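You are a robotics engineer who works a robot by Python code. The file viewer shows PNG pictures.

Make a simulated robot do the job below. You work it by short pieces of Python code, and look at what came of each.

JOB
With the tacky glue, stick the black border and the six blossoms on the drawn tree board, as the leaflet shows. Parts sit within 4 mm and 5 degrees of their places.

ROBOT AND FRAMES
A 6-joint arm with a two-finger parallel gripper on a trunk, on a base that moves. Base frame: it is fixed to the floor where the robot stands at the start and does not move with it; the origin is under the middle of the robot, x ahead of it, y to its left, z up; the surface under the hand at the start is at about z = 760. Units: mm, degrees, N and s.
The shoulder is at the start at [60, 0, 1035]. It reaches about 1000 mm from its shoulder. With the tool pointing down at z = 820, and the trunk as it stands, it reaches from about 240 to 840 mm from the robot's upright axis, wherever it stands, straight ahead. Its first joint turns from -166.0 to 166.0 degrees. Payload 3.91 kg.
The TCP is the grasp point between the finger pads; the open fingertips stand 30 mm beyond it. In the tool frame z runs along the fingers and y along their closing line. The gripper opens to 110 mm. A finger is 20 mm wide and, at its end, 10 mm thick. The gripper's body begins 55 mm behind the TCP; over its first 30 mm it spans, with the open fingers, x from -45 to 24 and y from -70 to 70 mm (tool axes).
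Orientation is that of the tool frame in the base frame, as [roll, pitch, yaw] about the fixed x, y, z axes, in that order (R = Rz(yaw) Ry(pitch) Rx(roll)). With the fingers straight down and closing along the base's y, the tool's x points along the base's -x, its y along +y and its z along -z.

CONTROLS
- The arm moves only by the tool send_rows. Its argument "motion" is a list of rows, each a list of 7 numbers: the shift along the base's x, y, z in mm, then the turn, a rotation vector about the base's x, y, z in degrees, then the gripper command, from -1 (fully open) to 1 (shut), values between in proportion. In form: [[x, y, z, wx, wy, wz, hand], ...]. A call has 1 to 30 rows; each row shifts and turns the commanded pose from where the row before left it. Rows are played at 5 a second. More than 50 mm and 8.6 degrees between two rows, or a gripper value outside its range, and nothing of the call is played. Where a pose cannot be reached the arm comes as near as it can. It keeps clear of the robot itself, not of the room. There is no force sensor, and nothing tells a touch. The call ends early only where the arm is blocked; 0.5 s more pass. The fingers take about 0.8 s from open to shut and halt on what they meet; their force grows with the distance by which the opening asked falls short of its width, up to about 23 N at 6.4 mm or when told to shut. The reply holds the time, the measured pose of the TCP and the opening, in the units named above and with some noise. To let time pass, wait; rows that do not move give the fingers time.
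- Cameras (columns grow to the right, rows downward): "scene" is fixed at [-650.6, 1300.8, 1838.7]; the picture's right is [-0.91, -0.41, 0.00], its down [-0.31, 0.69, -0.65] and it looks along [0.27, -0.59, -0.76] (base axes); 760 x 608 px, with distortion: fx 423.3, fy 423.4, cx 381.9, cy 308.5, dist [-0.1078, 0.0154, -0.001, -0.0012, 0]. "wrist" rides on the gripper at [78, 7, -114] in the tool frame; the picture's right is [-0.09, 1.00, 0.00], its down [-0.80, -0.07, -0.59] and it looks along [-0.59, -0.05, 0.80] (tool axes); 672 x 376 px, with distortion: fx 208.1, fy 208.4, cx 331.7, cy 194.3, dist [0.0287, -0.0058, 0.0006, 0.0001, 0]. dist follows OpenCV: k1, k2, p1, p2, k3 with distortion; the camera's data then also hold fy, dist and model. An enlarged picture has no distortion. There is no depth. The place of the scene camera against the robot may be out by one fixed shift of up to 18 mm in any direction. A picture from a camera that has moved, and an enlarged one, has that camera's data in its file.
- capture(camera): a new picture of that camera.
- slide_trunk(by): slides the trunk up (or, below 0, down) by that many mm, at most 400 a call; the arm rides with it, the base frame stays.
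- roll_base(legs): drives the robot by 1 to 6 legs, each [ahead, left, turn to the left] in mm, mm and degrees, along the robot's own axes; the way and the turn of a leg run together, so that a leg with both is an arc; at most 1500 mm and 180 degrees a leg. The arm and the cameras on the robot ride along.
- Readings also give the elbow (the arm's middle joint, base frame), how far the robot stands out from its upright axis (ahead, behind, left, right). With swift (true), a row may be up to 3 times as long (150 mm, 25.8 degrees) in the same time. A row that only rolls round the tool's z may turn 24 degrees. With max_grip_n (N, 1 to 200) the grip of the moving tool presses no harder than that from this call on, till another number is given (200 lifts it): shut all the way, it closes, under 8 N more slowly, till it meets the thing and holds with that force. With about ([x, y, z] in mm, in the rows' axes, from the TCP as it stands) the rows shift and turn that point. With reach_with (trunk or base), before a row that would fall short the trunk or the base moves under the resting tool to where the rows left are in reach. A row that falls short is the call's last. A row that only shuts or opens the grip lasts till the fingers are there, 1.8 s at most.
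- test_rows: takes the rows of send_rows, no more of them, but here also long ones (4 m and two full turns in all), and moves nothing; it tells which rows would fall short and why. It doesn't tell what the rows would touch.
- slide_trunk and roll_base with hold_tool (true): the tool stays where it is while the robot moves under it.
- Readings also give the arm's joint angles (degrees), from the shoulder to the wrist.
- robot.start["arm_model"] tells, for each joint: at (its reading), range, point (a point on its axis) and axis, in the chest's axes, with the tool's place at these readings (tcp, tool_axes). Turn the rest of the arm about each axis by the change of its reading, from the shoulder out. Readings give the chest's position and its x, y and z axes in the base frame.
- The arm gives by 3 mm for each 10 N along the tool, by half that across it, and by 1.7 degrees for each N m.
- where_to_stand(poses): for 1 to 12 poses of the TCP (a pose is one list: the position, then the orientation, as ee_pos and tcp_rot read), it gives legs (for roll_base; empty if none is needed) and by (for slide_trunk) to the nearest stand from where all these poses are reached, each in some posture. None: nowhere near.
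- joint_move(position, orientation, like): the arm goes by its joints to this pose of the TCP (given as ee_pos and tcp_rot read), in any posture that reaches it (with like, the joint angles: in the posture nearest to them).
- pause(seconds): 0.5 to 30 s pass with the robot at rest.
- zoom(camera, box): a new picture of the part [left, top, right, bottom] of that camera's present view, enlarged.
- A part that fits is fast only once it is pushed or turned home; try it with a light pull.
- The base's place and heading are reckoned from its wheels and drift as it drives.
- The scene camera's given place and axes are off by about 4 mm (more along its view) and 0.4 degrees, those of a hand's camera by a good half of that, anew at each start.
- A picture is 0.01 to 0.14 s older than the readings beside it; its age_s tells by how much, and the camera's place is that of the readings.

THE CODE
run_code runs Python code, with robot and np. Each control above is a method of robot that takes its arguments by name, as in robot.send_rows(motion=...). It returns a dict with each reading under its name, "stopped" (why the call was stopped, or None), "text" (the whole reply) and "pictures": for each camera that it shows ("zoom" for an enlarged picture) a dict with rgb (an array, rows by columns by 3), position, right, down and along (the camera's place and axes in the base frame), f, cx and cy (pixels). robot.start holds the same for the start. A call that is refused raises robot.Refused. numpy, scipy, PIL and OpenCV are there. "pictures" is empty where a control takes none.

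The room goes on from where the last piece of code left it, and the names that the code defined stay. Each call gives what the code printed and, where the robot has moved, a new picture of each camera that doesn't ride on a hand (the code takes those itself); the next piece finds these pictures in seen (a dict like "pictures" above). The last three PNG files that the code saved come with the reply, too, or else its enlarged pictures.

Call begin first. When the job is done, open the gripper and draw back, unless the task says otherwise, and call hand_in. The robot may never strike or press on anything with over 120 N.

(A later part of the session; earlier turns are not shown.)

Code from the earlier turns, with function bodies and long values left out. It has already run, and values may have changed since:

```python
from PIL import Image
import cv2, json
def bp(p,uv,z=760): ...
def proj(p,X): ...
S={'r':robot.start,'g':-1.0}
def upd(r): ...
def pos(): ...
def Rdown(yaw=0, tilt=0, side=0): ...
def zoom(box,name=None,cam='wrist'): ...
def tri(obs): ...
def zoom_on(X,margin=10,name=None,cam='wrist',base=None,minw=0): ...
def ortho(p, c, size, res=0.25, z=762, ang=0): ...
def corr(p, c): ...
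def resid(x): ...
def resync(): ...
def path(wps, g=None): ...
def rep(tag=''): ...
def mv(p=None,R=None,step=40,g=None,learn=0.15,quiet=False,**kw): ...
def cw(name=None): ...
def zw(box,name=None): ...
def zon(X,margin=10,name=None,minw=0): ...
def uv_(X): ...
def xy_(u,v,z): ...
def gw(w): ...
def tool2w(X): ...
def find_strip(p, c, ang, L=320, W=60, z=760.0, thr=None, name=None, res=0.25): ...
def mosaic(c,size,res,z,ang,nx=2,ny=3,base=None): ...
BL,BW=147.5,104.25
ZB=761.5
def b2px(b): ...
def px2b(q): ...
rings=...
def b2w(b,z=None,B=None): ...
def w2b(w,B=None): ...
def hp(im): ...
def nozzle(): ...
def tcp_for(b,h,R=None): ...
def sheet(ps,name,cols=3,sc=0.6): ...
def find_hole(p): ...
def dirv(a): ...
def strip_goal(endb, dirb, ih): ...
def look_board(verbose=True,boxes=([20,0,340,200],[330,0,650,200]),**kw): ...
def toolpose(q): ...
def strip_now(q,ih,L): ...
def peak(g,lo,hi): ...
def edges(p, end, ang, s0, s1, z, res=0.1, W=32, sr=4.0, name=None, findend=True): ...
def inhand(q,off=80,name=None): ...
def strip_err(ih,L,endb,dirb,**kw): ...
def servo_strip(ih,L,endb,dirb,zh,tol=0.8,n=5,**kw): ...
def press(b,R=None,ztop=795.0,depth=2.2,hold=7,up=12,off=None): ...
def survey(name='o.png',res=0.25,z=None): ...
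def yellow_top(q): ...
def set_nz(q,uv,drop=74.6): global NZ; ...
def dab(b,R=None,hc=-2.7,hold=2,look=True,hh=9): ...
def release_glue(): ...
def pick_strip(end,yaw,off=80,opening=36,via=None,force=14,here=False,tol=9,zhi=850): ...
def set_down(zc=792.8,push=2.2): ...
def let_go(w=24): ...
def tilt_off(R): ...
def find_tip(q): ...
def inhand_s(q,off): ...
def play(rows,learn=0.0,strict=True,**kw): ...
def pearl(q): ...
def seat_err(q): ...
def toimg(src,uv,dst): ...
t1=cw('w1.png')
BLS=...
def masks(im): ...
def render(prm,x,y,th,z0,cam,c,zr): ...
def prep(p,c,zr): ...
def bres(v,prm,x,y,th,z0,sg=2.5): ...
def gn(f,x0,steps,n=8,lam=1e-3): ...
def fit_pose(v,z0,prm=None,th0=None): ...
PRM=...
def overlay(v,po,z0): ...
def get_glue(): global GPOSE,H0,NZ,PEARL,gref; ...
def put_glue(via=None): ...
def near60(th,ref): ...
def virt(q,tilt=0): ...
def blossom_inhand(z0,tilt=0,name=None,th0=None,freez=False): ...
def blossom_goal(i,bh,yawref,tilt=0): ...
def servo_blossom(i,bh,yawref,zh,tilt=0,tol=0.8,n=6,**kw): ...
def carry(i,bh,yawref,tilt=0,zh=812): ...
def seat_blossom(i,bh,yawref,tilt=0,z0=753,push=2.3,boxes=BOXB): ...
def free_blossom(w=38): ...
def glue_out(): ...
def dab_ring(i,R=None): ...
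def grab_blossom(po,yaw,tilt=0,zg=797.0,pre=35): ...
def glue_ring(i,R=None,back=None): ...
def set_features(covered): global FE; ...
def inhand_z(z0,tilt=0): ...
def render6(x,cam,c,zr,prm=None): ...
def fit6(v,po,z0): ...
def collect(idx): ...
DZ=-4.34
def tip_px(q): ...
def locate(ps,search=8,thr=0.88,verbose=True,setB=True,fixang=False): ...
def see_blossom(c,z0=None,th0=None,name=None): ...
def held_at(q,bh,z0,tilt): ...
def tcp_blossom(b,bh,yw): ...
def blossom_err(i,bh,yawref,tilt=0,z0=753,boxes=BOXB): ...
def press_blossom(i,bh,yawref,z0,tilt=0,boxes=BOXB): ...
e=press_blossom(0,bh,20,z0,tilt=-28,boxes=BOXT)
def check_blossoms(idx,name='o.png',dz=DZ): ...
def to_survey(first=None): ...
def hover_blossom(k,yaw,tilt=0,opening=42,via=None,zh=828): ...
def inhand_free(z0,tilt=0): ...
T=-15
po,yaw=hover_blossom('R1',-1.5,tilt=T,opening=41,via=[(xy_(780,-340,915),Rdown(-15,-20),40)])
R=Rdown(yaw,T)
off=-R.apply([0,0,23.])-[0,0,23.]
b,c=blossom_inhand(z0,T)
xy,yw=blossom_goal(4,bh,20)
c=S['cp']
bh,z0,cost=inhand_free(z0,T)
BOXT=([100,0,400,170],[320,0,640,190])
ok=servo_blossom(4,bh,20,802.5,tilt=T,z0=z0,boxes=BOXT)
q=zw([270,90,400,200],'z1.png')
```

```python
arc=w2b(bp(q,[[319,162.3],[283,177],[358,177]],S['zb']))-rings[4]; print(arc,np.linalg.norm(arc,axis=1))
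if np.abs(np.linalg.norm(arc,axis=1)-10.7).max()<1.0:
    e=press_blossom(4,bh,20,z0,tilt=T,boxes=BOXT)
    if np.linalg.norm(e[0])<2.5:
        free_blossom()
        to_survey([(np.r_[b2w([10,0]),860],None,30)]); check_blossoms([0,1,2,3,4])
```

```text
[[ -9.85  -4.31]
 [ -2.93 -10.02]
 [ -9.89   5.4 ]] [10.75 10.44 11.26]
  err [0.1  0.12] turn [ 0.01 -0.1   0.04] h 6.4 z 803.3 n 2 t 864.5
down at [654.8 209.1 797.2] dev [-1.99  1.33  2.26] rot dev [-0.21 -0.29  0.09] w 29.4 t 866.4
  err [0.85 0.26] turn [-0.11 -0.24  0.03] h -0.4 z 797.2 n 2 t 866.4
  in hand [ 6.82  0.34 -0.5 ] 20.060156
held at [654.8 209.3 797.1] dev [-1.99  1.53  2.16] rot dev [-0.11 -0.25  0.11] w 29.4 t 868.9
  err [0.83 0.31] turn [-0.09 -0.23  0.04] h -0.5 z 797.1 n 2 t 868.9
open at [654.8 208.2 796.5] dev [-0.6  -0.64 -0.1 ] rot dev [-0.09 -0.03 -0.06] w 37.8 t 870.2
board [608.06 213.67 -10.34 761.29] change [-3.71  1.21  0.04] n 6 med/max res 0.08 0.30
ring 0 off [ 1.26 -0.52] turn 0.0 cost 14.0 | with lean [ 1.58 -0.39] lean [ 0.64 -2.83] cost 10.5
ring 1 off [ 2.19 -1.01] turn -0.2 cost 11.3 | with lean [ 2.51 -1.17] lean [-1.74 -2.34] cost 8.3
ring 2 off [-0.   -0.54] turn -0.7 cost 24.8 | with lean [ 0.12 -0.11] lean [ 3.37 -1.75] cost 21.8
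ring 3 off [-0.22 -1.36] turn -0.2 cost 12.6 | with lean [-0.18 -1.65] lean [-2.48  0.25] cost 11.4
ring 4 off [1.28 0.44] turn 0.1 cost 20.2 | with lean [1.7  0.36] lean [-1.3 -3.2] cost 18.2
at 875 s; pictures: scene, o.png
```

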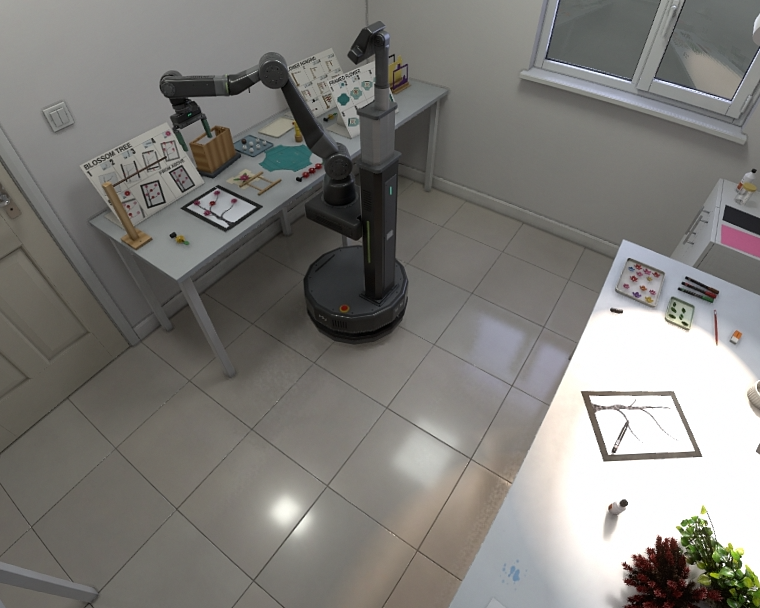

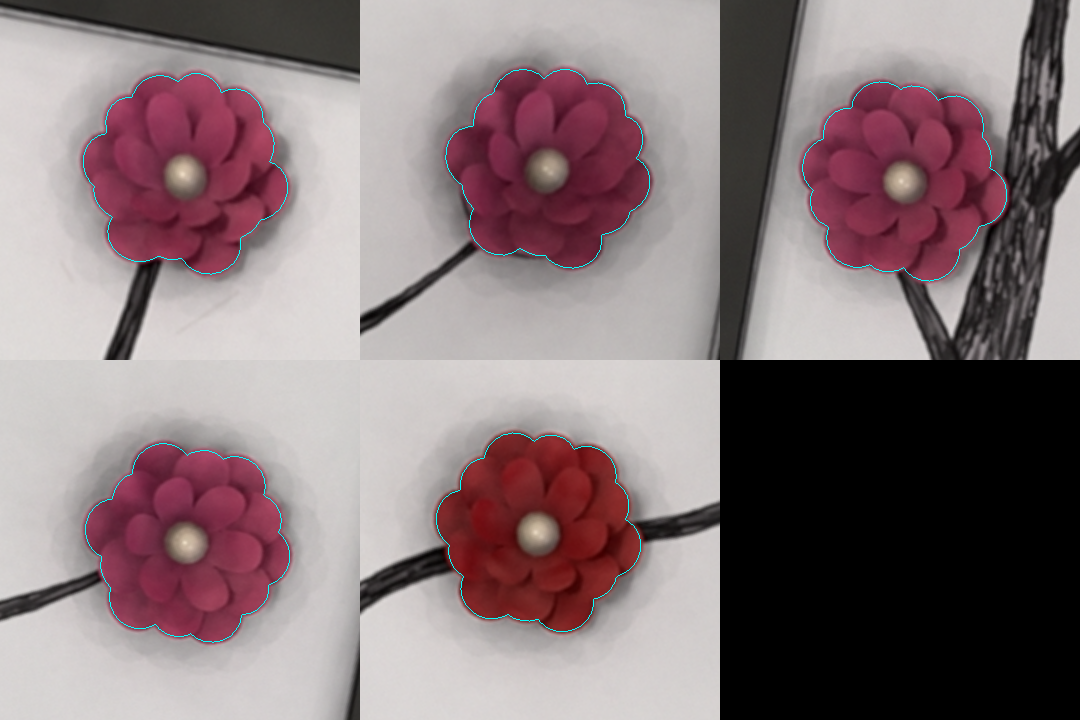

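```python
glue_ring(5)
```

```text
tube (array([ 618.39, -429.53]), 23.25) [0.94 1.62]
gripped at [ 615.7 -429.2  840.6] dev [-1.84 -0.42 -0.7 ] rot dev [0.07 0.31 0.06] w 24.0 t 884.3
hole (array([ 616.42, -430.79]), 16.904632186889646, 16.982363891601562)
board [610.8  213.36 -10.32 760.7 ] change [ 2.73 -0.31  0.03] n 6 med/max res 0.05 0.10
[np.float64(330.5), np.float64(178.5)]
NZ [30.11  0.44 68.1 ] [  1.47  -0.14 -74.45]
dab [-38.06  12.07] corr [-0.62  0.18] at [-37.58  12.82] h -1.6 t 893.6
hole [ 614.95 -429.84] [-1.47  0.94]
 off [ 2.75 -1.49] h 9.5
 off [ 0.65 -0.15] h 8.2
 in? [0.52 1.08] h 0.8 z 3.1
 seated (array([0.94, 0.53]), np.float64(-0.4110392979870312))
at 904 s; pictures: scene, dab.png, seat.png
```

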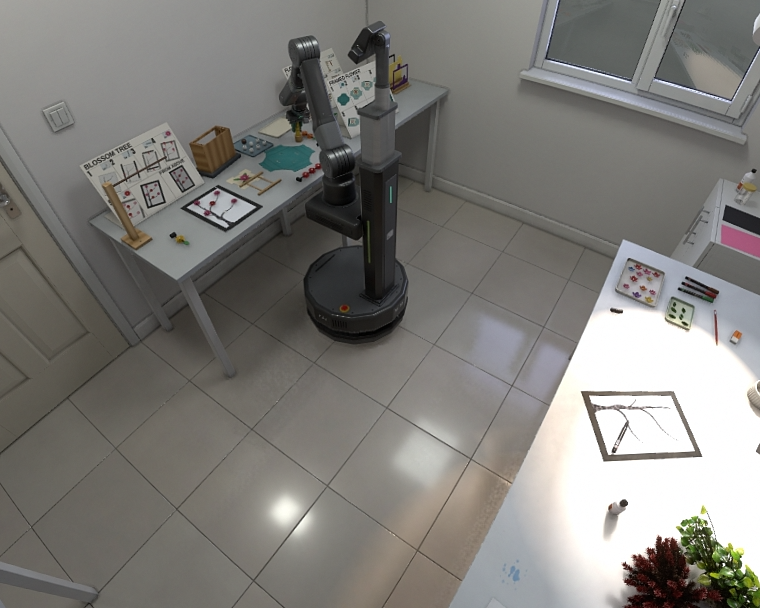

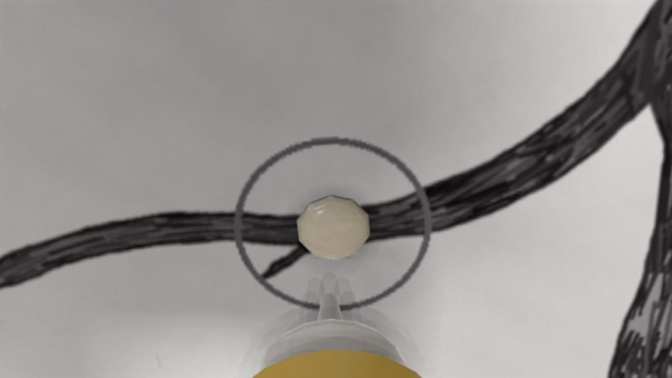

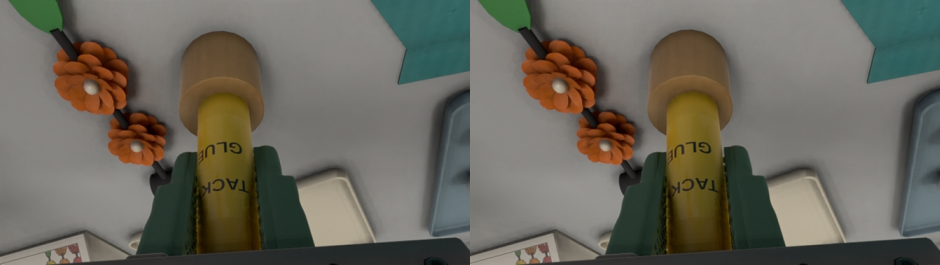

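```python
release_glue()
BLS['R2']=xy_(829.5,-434,770)
po,yaw=hover_blossom('R2',-113,tilt=0,opening=41,via=[(xy_(790,-340,920),Rdown(-90,-5),40),(xy_(825,-400,900),Rdown(-113,0),35)])
print(yaw,uv_(np.r_[po[:2],0]))
play(path([(np.r_[po[:2],806],Rdown(yaw),11),(np.r_[po[:2],800],Rdown(yaw),2.0)])+[[0,0,0,0,0,0,S['g']]],learn=0.0); rep('round')
z0=757.3-(pos()[2]-790); b,c=blossom_inhand(z0,0); print(b,c)
q=zw([270,90,400,200],'z1.png'); zoom([268,100,318,140],'z2.png',cam='scene');
```

```text
blossom [ 736.67 -578.87    6.05] cost 10.9 moved [-1.86 -3.54] tool [ 735.68 -576.38  828.55]
-113.95485134207695 [ 828.31 -437.82    0.  ]
round at [ 735.6 -578.6  801.5] dev [-1.07  0.27  1.5 ] rot dev [-0.17 -0.14 -0.14] w 41.5 t 911.0
[-1.51  0.95  0.15] 20.852043
at 911 s; pictures: scene, b.png, z1.png, z2.png
```

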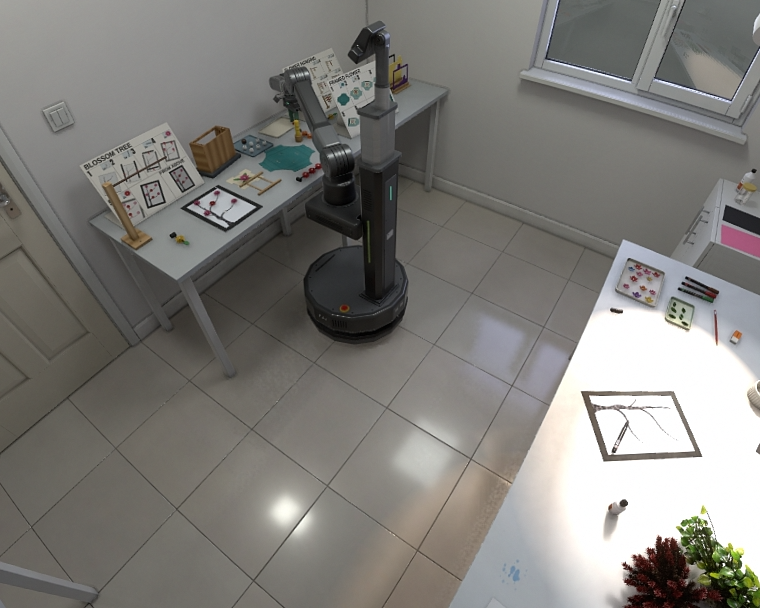

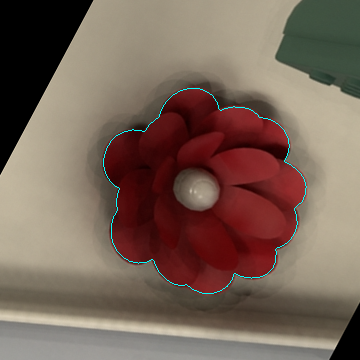

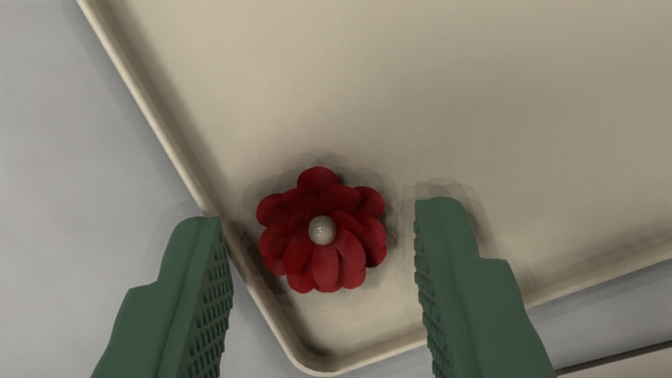

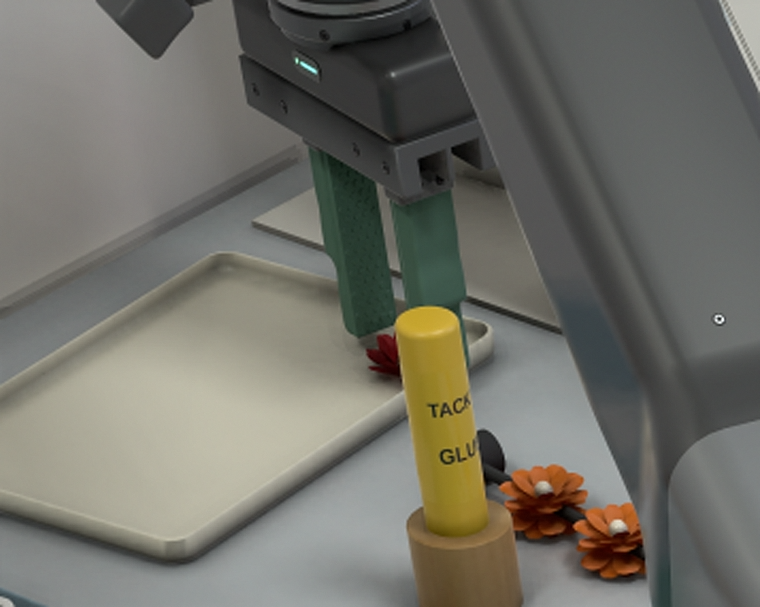

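```python
play([[0,0,-1.0,0,0,0,S['g']]]*2+[[0,0,0,0,0,0,S['g']]]); rep()
z0=757.3-(pos()[2]-790); print(blossom_inhand(z0,0,freez=True))
if pos()[2]-S['cp'][2]>2.5: play([[0,0,pos()[2]-S['cp'][2]+0.3,0,0,0,S['g']],[0,0,0,0,0,0,S['g']]]); rep('eased')
play([[0,0,0,0,0,0,1.0]],max_grip_n=4); play([[0,0,0,0,0,0,1.0]]*2); rep('shut')
z0=757.3-(pos()[2]-790)
q=zw([270,90,400,200],'z1.png')
if 27<S['r']['width']<31.5:
    play([[0,0,3,0,0,0,1.0]]*3+[[0,0,15,0,0,0,1.0]]*2); rep('up')
    bh,z0,cost=inhand_free(z0,0)
q=zw([270,90,400,200],'z2.png')
```

```text
at [ 735.9 -578.2  801.4] dev [-0.77  0.67  3.4 ] rot dev [-0.05  0.13 -0.05] w 41.5 t 911.8
 free z [ -3.02   1.15   0.05 748.97] 8.252781
(array([-1.49,  1.02,  0.09]), np.float32(21.282982))
eased at [ 736.4 -577.7  802.5] dev [-0.27  1.17  0.8 ] rot dev [-0.   -0.   -0.05] w 41.5 t 912.5
shut at [ 736.8 -578.2  802.7] dev [0.13 0.67 1.  ] rot dev [ 0.08  0.18 -0.05] w 29.0 t 915.0
up at [ 735.2 -579.2  840.5] dev [-1.47 -0.33 -0.2 ] rot dev [ 0.08  0.18 -0.05] w 29.0 t 916.5
in hand [-1.36  0.58 -0.44] z0 745.9 (guess 744.6, free 746.8) 8.653149
at 916 s; pictures: scene, z1.png, b.png, z2.png
```

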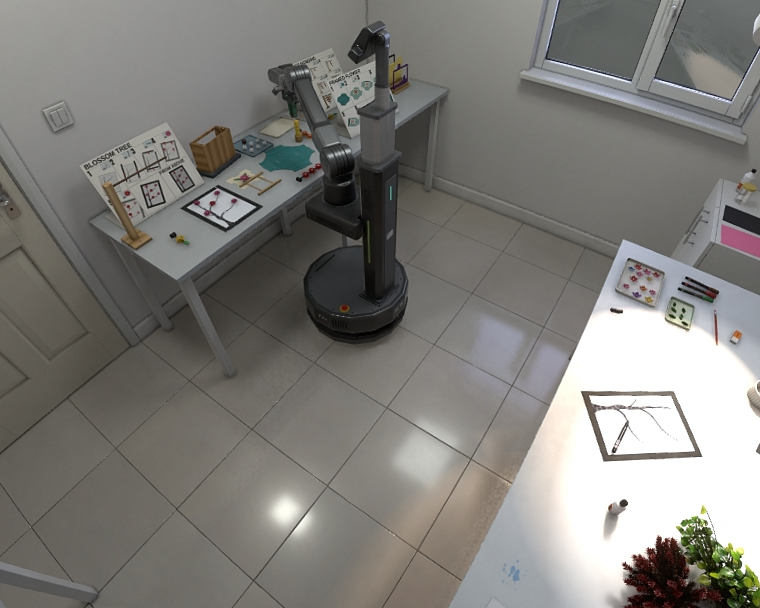

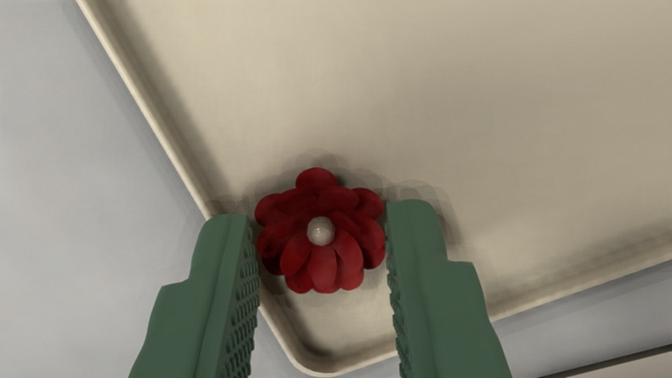

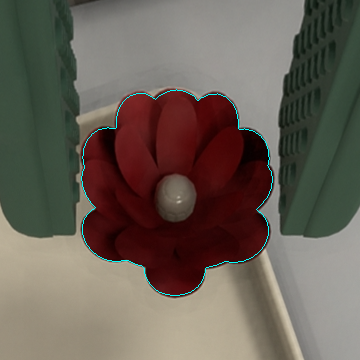

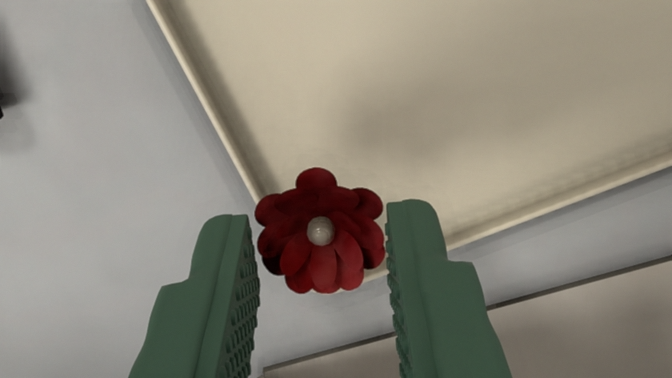

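```python
xy,yw=blossom_goal(5,bh,-100); c=S['cp']
play(path([(xy_(828,-400,880),None,20),(xy_(815,-330,905),None,25),(xy_(750,-160,905),None,32),(xy_(580,70,890),Rdown(yw),35),([*xy,850],None,32),([*xy,815],None,18)])+[[0,0,0,0,0,0,1.0]],learn=0.2); rep(); print(S['r']['joint angles'])
assert 27<S['r']['width']<31.5
bh,z0,cost=inhand_free(z0,0)
set_features([0,1,2,3,4,5]); BOXT=([40,0,340,200],[300,0,620,200])
look_board(boxes=BOXT)
ok=servo_blossom(5,bh,-100,805.5,z0=z0,boxes=BOXT); print(ok)
q=zw([270,90,400,200],'z1.png')
```

```text
at [573.8 230.4 815.6] dev [-0.55  0.36  0.48] rot dev [-0.14  0.11 -0.12] w 29.0 t 924.6
[-58.7, 39.8, 0.0, 86.9, 0.0, 53.4, 148.2]
in hand [-1.89  0.57 -0.5 ] z0 746.8 (guess 745.9, free 747.4) 8.113071
board [608.35 212.06 -10.38 759.54] change [-2.21 -0.41  0.01] n 7 med/max res 0.23 0.99
  err [0.97 1.73] turn [-0.14  0.02 -0.19] h 17.3 z 815.6 n 7 t 924.6
  err [ 0.27 -0.46] turn [-0.22  0.1   0.18] h 6.5 z 805.5 n 6 t 925.3
True
at 925 s; pictures: scene, b.png, z1.png
```

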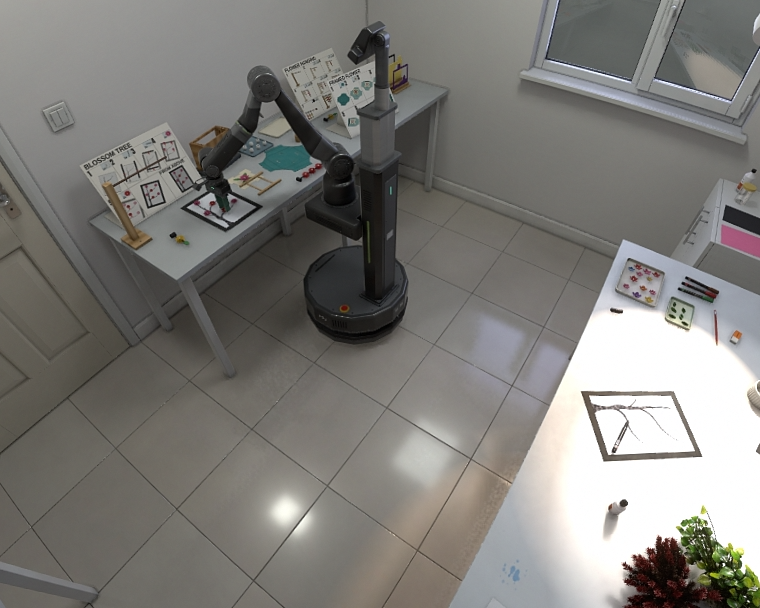

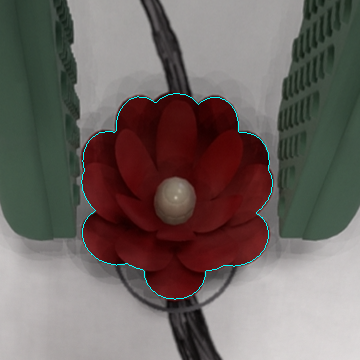

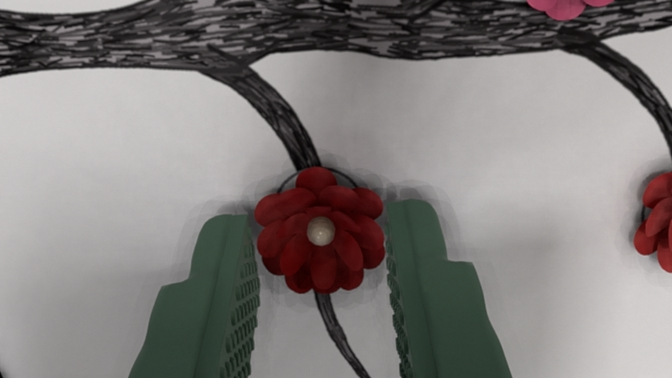

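```python
e=press_blossom(5,bh,-100,z0,boxes=BOXT)
if np.linalg.norm(e[0])<2.5:
    free_blossom()
    to_survey(); check_blossoms([0,1,2,3,4,5],'b.png')
    im,tow=mosaic(S['B'][:2],(330,250),0.25,S['zb']+2,S['B'][2],nx=2,ny=4); Image.fromarray(im).save('o.png')
```

```text
err [ 0.24 -0.44] turn [-0.22  0.1   0.15] h 6.6 z 805.5 n 6 t 925.3
down at [572.7 227.9 799.6] dev [-0.39 -0.62  2.67] rot dev [-0.14  0.11  0.19] w 29.0 t 927.2
  err [-0.28 -0.91] turn [-0.36  0.13  0.26] h 0.2 z 799.6 n 6 t 927.2
  in hand [-0.82  0.41  0.26] 20.25024
held at [572.8 228.1 799.6] dev [-0.29 -0.42  2.67] rot dev [-0.14  0.11  0.19] w 29.0 t 929.7
  err [-0.23 -0.83] turn [-0.33  0.12  0.31] h 0.0 z 799.6 n 6 t 929.7
open at [572.8 227.8 799.7] dev [-0.09 -0.43  0.6 ] rot dev [-0.18 -0.09  0.19] w 37.5 t 931.6
board [607.99 213.39 -10.3  761.04] change [0.45 2.9  0.05] n 5 med/max res 0.09 0.20
ring 0 off [ 1.24 -0.49] turn -0.2 cost 13.4 | with lean [ 1.51 -0.37] lean [ 0.55 -2.5 ] cost 10.3
ring 1 off [ 2.24 -0.9 ] turn -0.1 cost 10.8 | with lean [ 2.52 -1.09] lean [-1.91 -2.  ] cost 8.4
ring 2 off [ 0.08 -0.55] turn -0.6 cost 25.7 | with lean [ 0.16 -0.12] lean [ 3.34 -1.33] cost 22.4
ring 3 off [-0.1  -1.36] turn -0.1 cost 13.5 | with lean [-0.13 -1.68] lean [-2.54  0.6 ] cost 12.2
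ring 4 off [1.33 0.48] turn 0.0 cost 20.3 | with lean [1.67 0.41] lean [-1.07 -2.62] cost 18.3
ring 5 off [-0.15 -2.12] turn 1.2 cost 25.4 | with lean [-0.41 -1.97] lean [1.5  1.88] cost 24.1
at 938 s; pictures: scene, b.png, o.png
```

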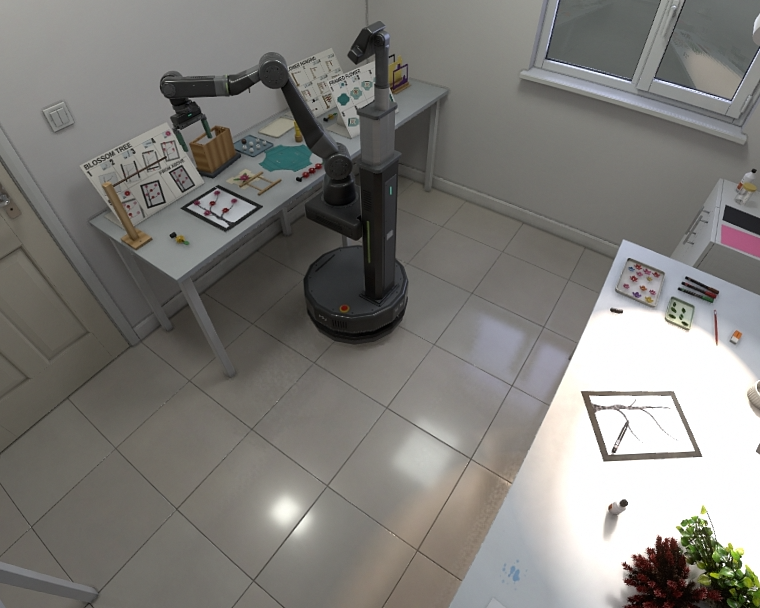

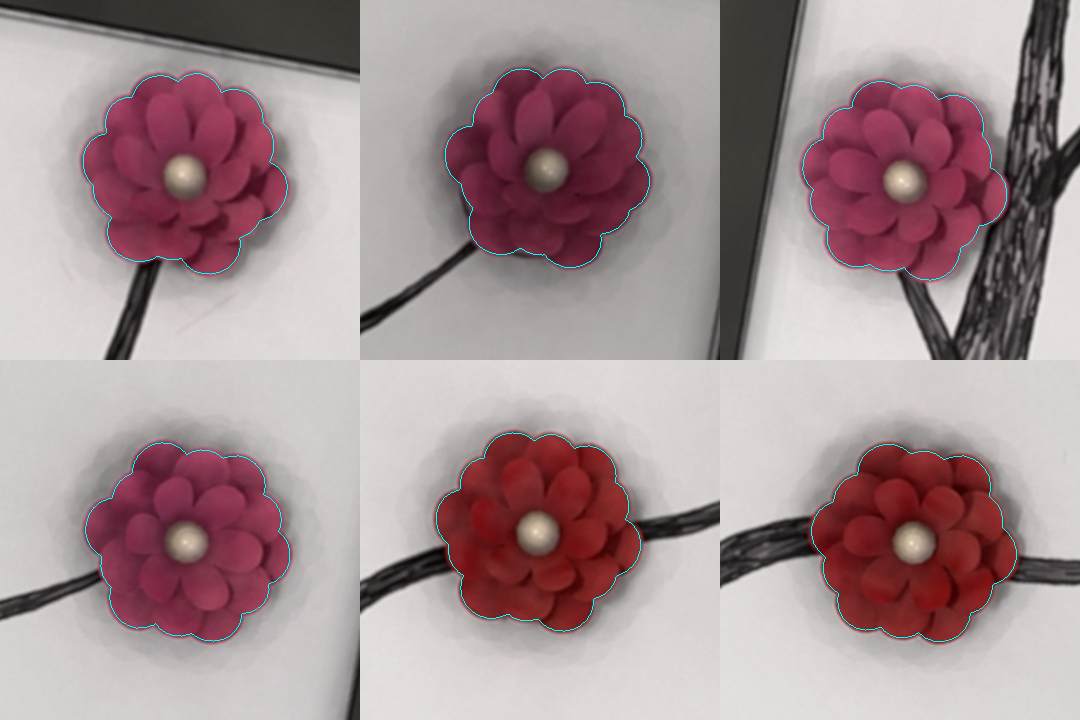

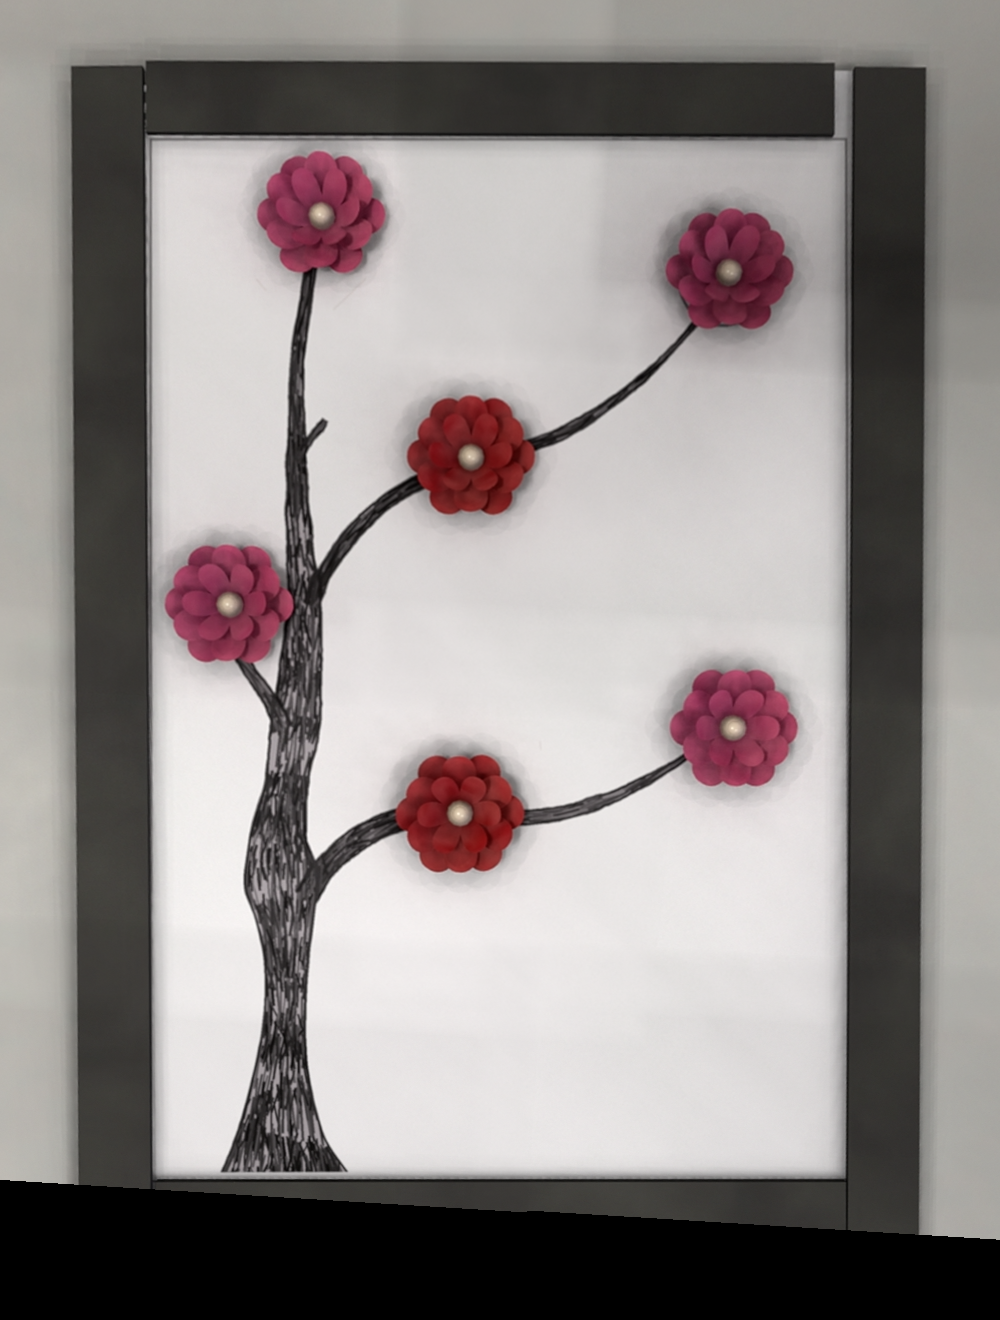

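```python
SB=[178,180,268,236]
def scene_state():
    q=zoom(SB,cam='scene'); B0=S['B'].copy(); zb0=S['zb']; a0=S.get('ang')
    im,tow=ortho(q,B0[:2] if 'SREF' not in S else S['SREF'][:2],(340,260),0.4,762,B0[2] if 'SREF' not in S else S['SREF'][2])
    S.setdefault('SREF',B0); return im
def shift(im0,im1,b,h=16):
    c=int(260/0.4/2-b[1]/0.4); r_=int(340/0.4/2-b[0]/0.4); k=int(h/0.4); m=25
    T=im0[r_-k:r_+k,c-k:c+k].astype(np.float32); r0,c0=max(0,r_-k-m),max(0,c-k-m); Sx=im1[r0:r_+k+m,c0:c+k+m].astype(np.float32)
    M=cv2.matchTemplate(Sx,T,cv2.TM_CCOEFF_NORMED); _,mx,_,(x,y)=cv2.minMaxLoc(M); x=min(max(x,1),M.shape[1]-2); y=min(max(y,1),M.shape[0]-2)
    dx=0.5*(M[y,x-1]-M[y,x+1])/(M[y,x-1]-2*M[y,x]+M[y,x+1]); dy=0.5*(M[y-1,x]-M[y+1,x])/(M[y-1,x]-2*M[y,x]+M[y+1,x])
    return np.array([-(r0+y+dy-(r_-k))*0.4,-(c0+x+dx-(c-k))*0.4]),mx
s0=scene_state()
OFF={0:[1.2,-0.5],1:[2.1,-0.9],2:[0,-0.5],3:[-0.15,-1.25],4:[1.3,0.45],5:[-0.15,-2.1]}
def nudge(i,dirb,tilt=0,yawb=0,amount=2.5):
    c=rings[i]+OFF[i]; d=dirv(dirb); R=Rdown(S['B'][2]+yawb,tilt); off=tilt_off(R) if tilt else np.zeros(3)
    start=c-d*(15+10+4)
    play(path([(b2w(start,850)+off,R,40),(b2w(start,818)+off,R,16)],g=1.0)+[[0,0,0,0,0,0,1.0]],learn=0.2,max_grip_n=10)
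    for k in range(8):
        if S['r']['width']<1: break
        play([[0,0,0,0,0,0,1.0]]*2)
    look_board(boxes=([40,0,340,200],[300,0,620,200]))
    play(path([(b2w(start,803)+off,R,8),(b2w(start,798.5)+off,R,2.5)]),learn=0.1); print('start',w2b(pos()-off)-start,pos()[2])
    e=b2w(c-d*(25-amount))-b2w(start); play([[e[0]/6,e[1]/6,0,0,0,0,1.0]]*6+[[0,0,0,0,0,0,1.0]]); print('end',(w2b(pos()-off)-c)@d+25)
    play([[-e[0]/2,-e[1]/2,0,0,0,0,1.0]]*2+[[0,0,10,0,0,0,1.0],[0,0,20,0,0,0,1.0],[0,0,20,0,0,0,1.0]])
play(path([(xy_(540,280,1040),Rdown(-10,0),40),(xy_(530,250,900),Rdown(-10,0),40)],g=1.0),learn=0.2,max_grip_n=10)
nudge(3,90)
to_survey(); s1=scene_state()
print('trunk foot',shift(s0,s1,[-115,55]),'fork',shift(s0,s1,[-55,45]),'twig',shift(s0,s1,[55,48],12),'blossom',shift(s0,s1,rings[3]+[5,-4]))
check_blossoms([3],'b.png')
```

```text
board [608.3  213.11 -10.47 760.54] change [ 0.31 -0.29 -0.17] n 3 med/max res 0.13 0.18
start [ 0.03 -0.27] 798.8
end 1.9071973355348604
trunk foot (array([0.5, 2.9], dtype=float32), 0.9929071068763733) fork (array([0.23, 2.66], dtype=float32), 0.9920955300331116) twig (array([0.21, 2.29], dtype=float32), 0.9907323122024536) blossom (array([0.08, 2.58], dtype=float32), 0.9930241703987122)
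board [607.93 215.25 -10.56 760.82] change [-0.37  2.15 -0.09] n 5 med/max res 0.11 0.18
ring 3 off [-0.3  -1.26] turn -0.1 cost 11.9 | with lean [-0.31 -1.54] lean [-2.21  0.42] cost 10.8
at 950 s; pictures: scene, b.png
```

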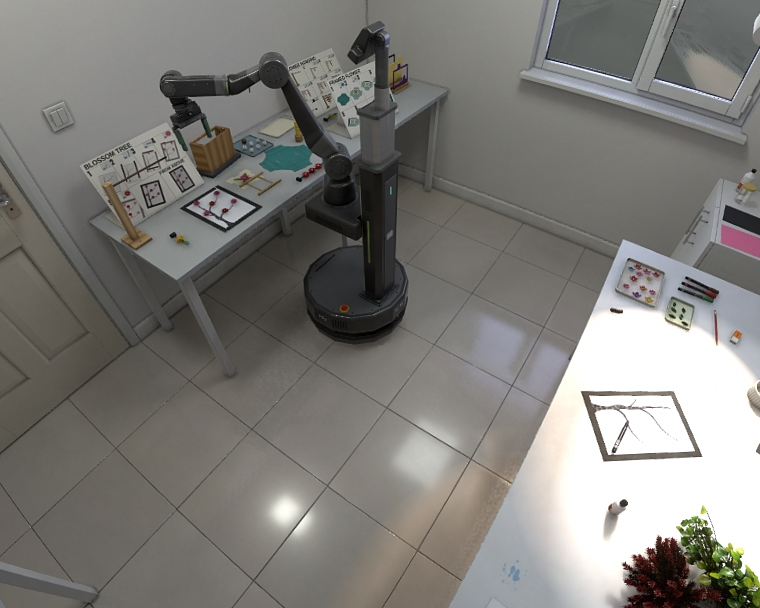

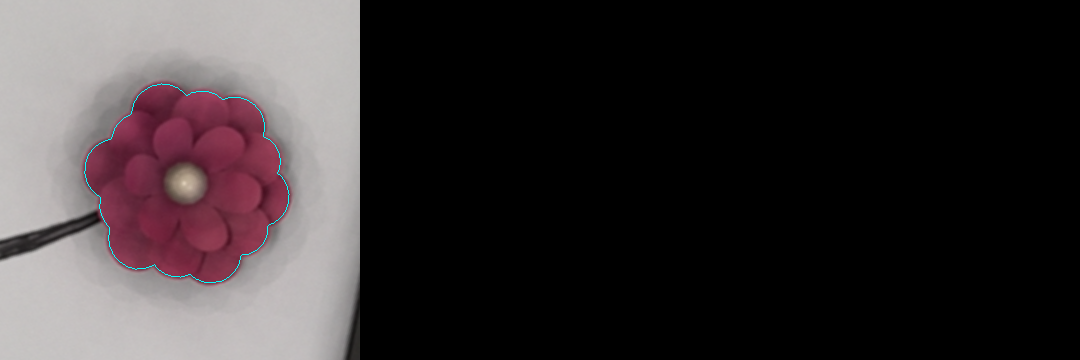

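```python
def nudge(i,dirb,tilt=0,yawb=0,amount=2.3,via=None):
    c=rings[i]+OFF[i]; d=dirv(dirb); R=Rdown(S['B'][2]+yawb,tilt); off=tilt_off(R)-np.r_[4*dirv(S['B'][2]+yawb),0] if tilt else np.zeros(3)
    start=c-d*(15+10+4)
    play(path((via or [])+[(b2w(start,845)+off,R,40),(b2w(start,820)+off,R,14)],g=1.0)+[[0,0,0,0,0,0,1.0]],learn=0.2,max_grip_n=10)
    for k in range(10):
        if S['r']['width']<1: break
        play([[0,0,0,0,0,0,1.0]]*2)
    look_board(boxes=([40,0,340,200],[300,0,620,200]),verbose=False)
    s0=scene_state()
    play(path([(b2w(start,803)+off,R,9),(b2w(start,798.7)+off,R,2.5)]),learn=0.1); e0=w2b(pos()-off)-start
    e=b2w(c-d*(25-amount))-b2w(start); play([[e[0]/6,e[1]/6,0,0,0,0,1.0]]*6+[[0,0,0,0,0,0,1.0]]); en=(w2b(pos()-off)-c)@d+25
    play([[-e[0]/2,-e[1]/2,0,0,0,0,1.0]]*2+[[0,0,10,0,0,0,1.0],[0,0,11.3,0,0,0,1.0]])
    s1=scene_state(); print('ring',i,'start err',e0,'pushed %.1f'%en,'board moved (trunk foot)',shift(s0,s1,[-115,55]),'t',S['r']['clock'])
    play([[0,0,25,0,0,0,1.0]])
play(path([(xy_(540,280,1040),Rdown(-10,0),40),(xy_(530,300,900),Rdown(-10,0),40)],g=1.0),learn=0.2,max_grip_n=10)
nudge(2,-90); nudge(4,-90); nudge(1,180,via=[(b2w([70,-50],850),None,40)])
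nudge(0,-60,tilt=-28,yawb=30,via=[(b2w([50,-30],850),None,40),(b2w([40,20],850),Rdown(S['B'][2]+30,-28),40)])
nudge(5,90,via=[(b2w([20,20],850),None,40)])
to_survey(); check_blossoms([0,1,2,3,4,5],'b.png')
```

```text
ring 2 start err [-0.24  1.51] pushed 1.2 board moved (trunk foot) (array([ 0.01, -0.01], dtype=float32), 0.9996371269226074) t 959.7
ring 4 start err [ 0.27 -1.08] pushed 1.3 board moved (trunk foot) (array([ 0.27, -0.35], dtype=float32), 0.9909781217575073) t 965.5
ring 1 start err [-0.56 -0.17] pushed 1.7 board moved (trunk foot) (array([-0.04,  0.02], dtype=float32), 0.9988333582878113) t 972.1
ring 0 start err [1.24 1.31] pushed 3.6 board moved (trunk foot) (array([ 1.17, -0.46], dtype=float32), 0.9935333728790283) t 979.5
ring 5 start err [-0.86  1.44] pushed 2.2 board moved (trunk foot) (array([0.33, 1.57], dtype=float32), 0.9960888028144836) t 987.0
board [608.59 215.75 -11.14 761.61] change [-1.24  2.29 -0.61] n 5 med/max res 0.19 0.28
ring 0 off [ 1.32 -0.73] turn -0.2 cost 13.9 | with lean [ 1.61 -0.63] lean [ 0.25 -2.68] cost 10.5
ring 1 off [ 2.04 -1.14] turn -0.2 cost 10.5 | with lean [ 2.29 -1.3 ] lean [-1.71 -1.75] cost 8.1
ring 2 off [ 0.06 -0.65] turn -0.8 cost 24.8 | with lean [ 0.2  -0.24] lean [ 2.94 -1.87] cost 21.5
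ring 3 off [-0.4  -1.34] turn -0.2 cost 12.5 | with lean [-0.38 -1.66] lean [-2.46  0.4 ] cost 11.0
ring 4 off [1.24 0.35] turn 0.1 cost 20.2 | with lean [1.63 0.28] lean [-1.16 -2.91] cost 18.4
ring 5 off [-0.22 -2.07] turn 1.1 cost 25.1 | with lean [-0.49 -1.89] lean [1.91 1.93] cost 23.9
at 991 s; pictures: scene, b.png
```

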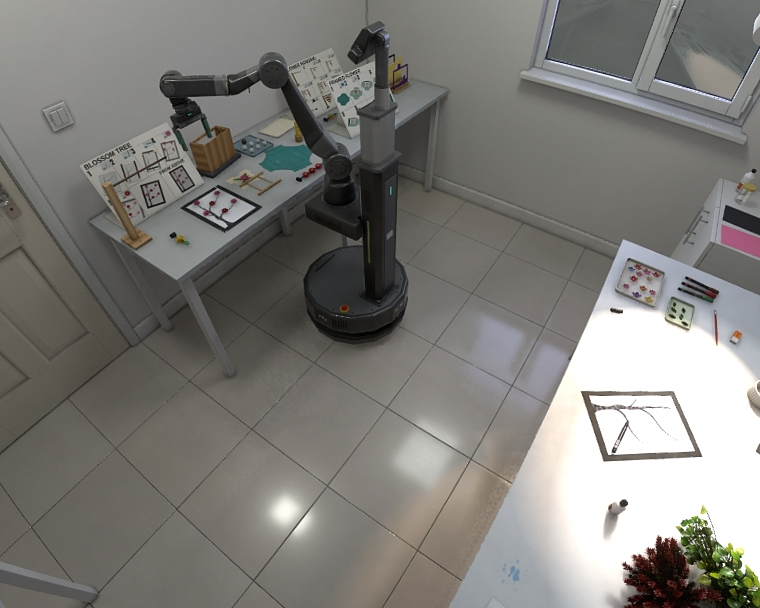

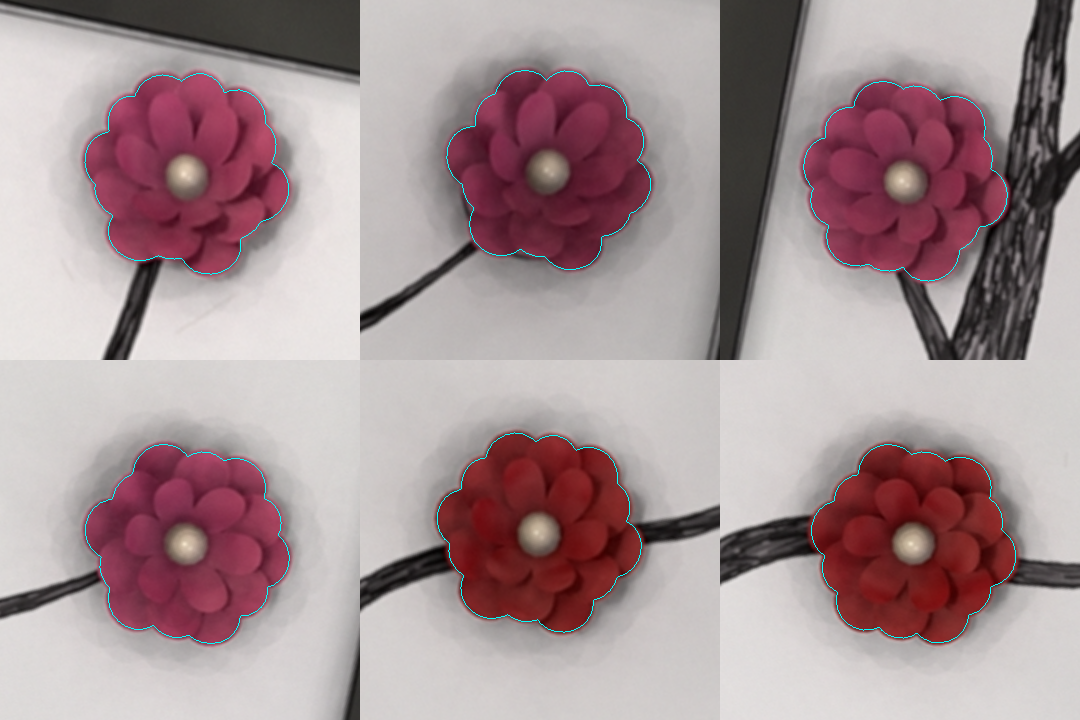

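```python
def measure_strips():
    pb=zon(b2w([[BL,BW],[BL,-BW],[-BL,-BW],[-BL,BW]],ZB),5); locate(pb)
    im,tow=mosaic(S['B'][:2],(330,250),0.25,S['zb']+2,S['B'][2],nx=2,ny=4)
    g=cv2.GaussianBlur(im.astype(np.float32).mean(2),(0,0),1.2)
    def edge_y(bx,by,sign):
        c,r_=b2px([bx,by]).round().astype(int); pr=np.gradient(g[r_-20:r_+20].mean(0))*sign; return px2b([peak(pr,c-16,c+16),r_])[1]
    def edge_x(bx,by,sign):
        c,r_=b2px([bx,by]).round().astype(int); pr=np.gradient(g[:,c-16:c+16].mean(1))*sign; return px2b([c,peak(pr,r_-16,r_+16)])[0]
    o={'left outer':[edge_y(x,105.5,-1) for x in (-130,130)],'left ends':[edge_x(-147,96,1),edge_x(147,96,-1)],
       'right outer':[edge_y(x,-105.5,1) for x in (-130,130)],'right ends':[edge_x(-147,-96,1),edge_x(147,-96,-1)],
       'top outer':[edge_x(148.5,y,-1) for y in (70,-70)],'top right end':[edge_y(139,-83,1)],'bottom outer':[edge_x(-148,y,1) for y in (70,-70)]}
    for k,v in o.items(): print(' ',k,np.array(v))
    return im
def to_survey(first=None):
    play(path((first or [(S['cp']+[0,0,40],None,35)])+[(xy_(530,280,950),Rdown(-9,-5),40),(xy_(540,300,1060),Rdown(-9,5),40),(xy_(575,310,1075),Rdown(-9,13),40)],g=-1),learn=0.2); upd(robot.pause(seconds=0.5))
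play(path([(xy_(575,310,1075),Rdown(-9,13),40)]),learn=0.2); upd(robot.pause(seconds=0.5))
im=measure_strips()
play(path([(xy_(540,280,1040),Rdown(-10,0),40),(xy_(530,300,900),Rdown(-10,0),40)],g=1.0),learn=0.2,max_grip_n=10)
nudge(2,-90,amount=3.8); nudge(1,180,amount=3.8,via=[(b2w([60,-20],850),None,40)])
def nudge_edge(edge,dirb,amount=3.2,yawb=0,via=None,name=''):
    d=dirv(dirb); R=Rdown(S['B'][2]+yawb); start=np.array(edge)-d*(10+4.5)
    play(path((via or [])+[(b2w(start,845),R,40),(b2w(start,812),R,17)],g=1.0)+[[0,0,0,0,0,0,1.0]],learn=0.2)
    look_board(boxes=([40,0,340,200],[300,0,620,200]),verbose=False); s0=scene_state()
    play(path([(b2w(start,797),R,8),(b2w(start,792.0),R,1.8)]),learn=0.0); z=pos()[2]
    e=b2w(np.array(edge)-d*(10-amount))-b2w(start); play([[e[0]/6,e[1]/6,0,0,0,0,1.0]]*6+[[0,0,0,0,0,0,1.0]]); en=(w2b(pos())-edge)@d+10
    play([[-e[0]/2,-e[1]/2,0,0,0,0,1.0]]*2+[[0,0,10,0,0,0,1.0],[0,0,10,0,0,0,1.0]])
    s1=scene_state(); print(name,'z %.1f pushed %.1f'%(z,en),'board moved',shift(s0,s1,[-115,55]),shift(s0,s1,[10,48],12),'t',S['r']['clock'])
    play([[0,0,33,0,0,0,1.0]])
nudge_edge([0,106.0],-90,name='left',via=[(b2w([0,0],850),None,40)])
to_survey([(b2w([-20,60],880),None,35)]); im=measure_strips(); check_blossoms([1,2],'b.png')
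```

```text
board [608.91 215.58 -11.28 760.18] change [ 0.32 -0.17 -0.14] n 5 med/max res 0.14 0.16
  left outer [105.35 106.57]
  left ends [-147.63  148.22]
  right outer [-104.31 -106.41]
  right ends [-147.72  147.49]
  top outer [149.36 148.64]
  top right end [-83.74]
  bottom outer [-147.98 -148.27]
ring 2 start err [-0.8   0.64] pushed 4.9 board moved (trunk foot) (array([ 0.51, -3.18], dtype=float32), 0.9929618835449219) t 1001.1
ring 1 start err [0.01 0.18] pushed 3.1 board moved (trunk foot) (array([-0.66,  0.28], dtype=float32), 0.9844881296157837) t 1007.6
left z 792.4 pushed 4.4 board moved (array([ 0.12, -1.16], dtype=float32), 0.9946757555007935) (array([ 0.09, -1.17], dtype=float32), 0.9951397180557251) t 1015.1
board [607.47 210.06 -11.6  760.5 ] change [-3.42 -3.05 -0.98] n 5 med/max res 0.17 0.24
  left outer [105.39 106.56]
  left ends [-147.72  148.45]
  right outer [-104.41 -106.64]
  right ends [-147.88  147.63]
  top outer [149.59 148.8 ]
  top right end [-83.95]
  bottom outer [-148.09 -148.4 ]
board [607.38 210.06 -11.6  760.53] change [-0.08 -0.    0.  ] n 5 med/max res 0.12 0.16
ring 1 off [ 1.95 -1.08] turn -0.0 cost 9.8 | with lean [ 2.19 -1.17] lean [-0.99 -1.7 ] cost 7.7
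ring 2 off [ 0.01 -0.65] turn -0.9 cost 22.5 | with lean [ 0.22 -0.33] lean [ 2.02 -2.15] cost 20.3
at 1019 s; pictures: scene, b.png
```

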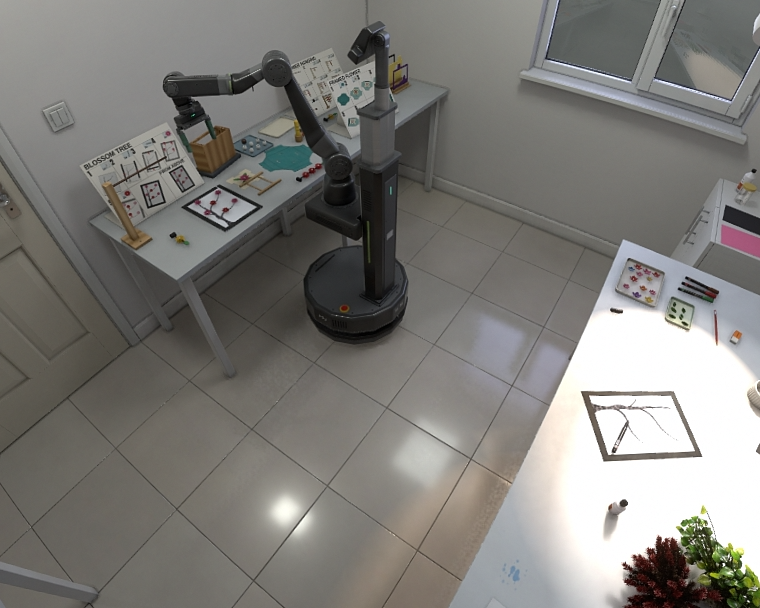

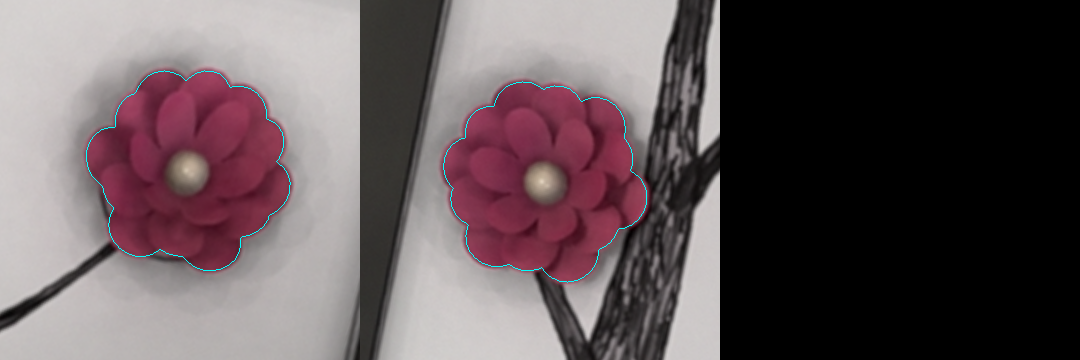

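```python
pw=cw('w.png'); ps_=zoom([180,115,260,179],'z1.png',cam='scene')
print(uv_(bp(t1,[[507,57]],778)))
```

```text
[927.17  -9.28 778.  ]
at 1019 s; pictures: w.png, z1.png
```

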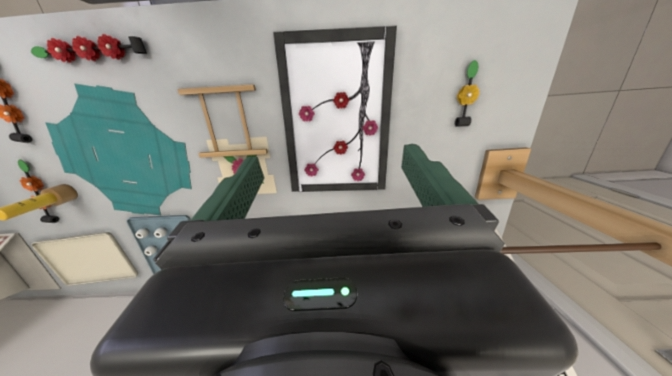

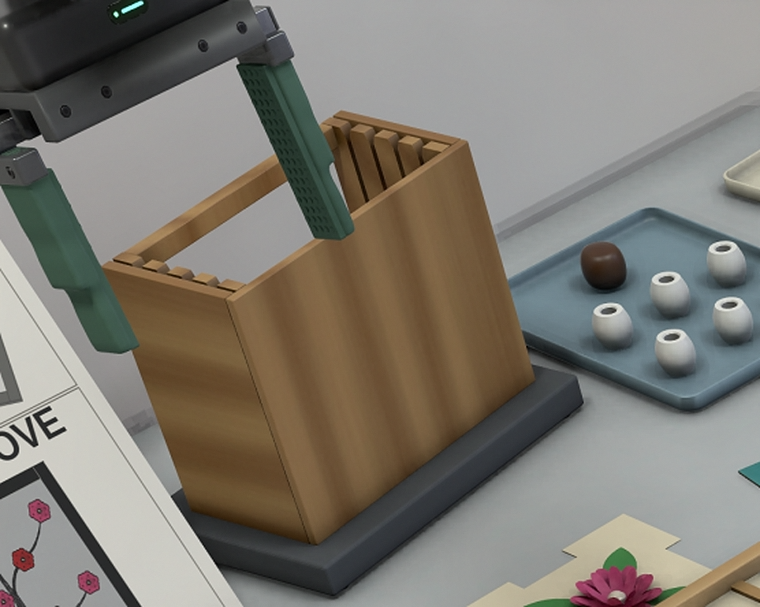

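```python
pl=bp(ps_,[[334,596]],760); print('plate corner',uv_(pl))
bc=bp(ps_,[[317,544]],778); 
zs=np.arange(850,1000,1.); er=[np.linalg.norm(proj(ps_,[bc[0],bc[1],z])-[233,297]) for z in zs]; ztop=zs[np.argmin(er)]
print('box corner',uv_(bc),'top',ztop,min(er))
```

```text
plate corner [770.38 185.75 760.  ]
box corner [790.31 173.27 778.  ] top 917.0 1.6038383878908165
at 1019 s; pictures: none, as the robot has not moved
```

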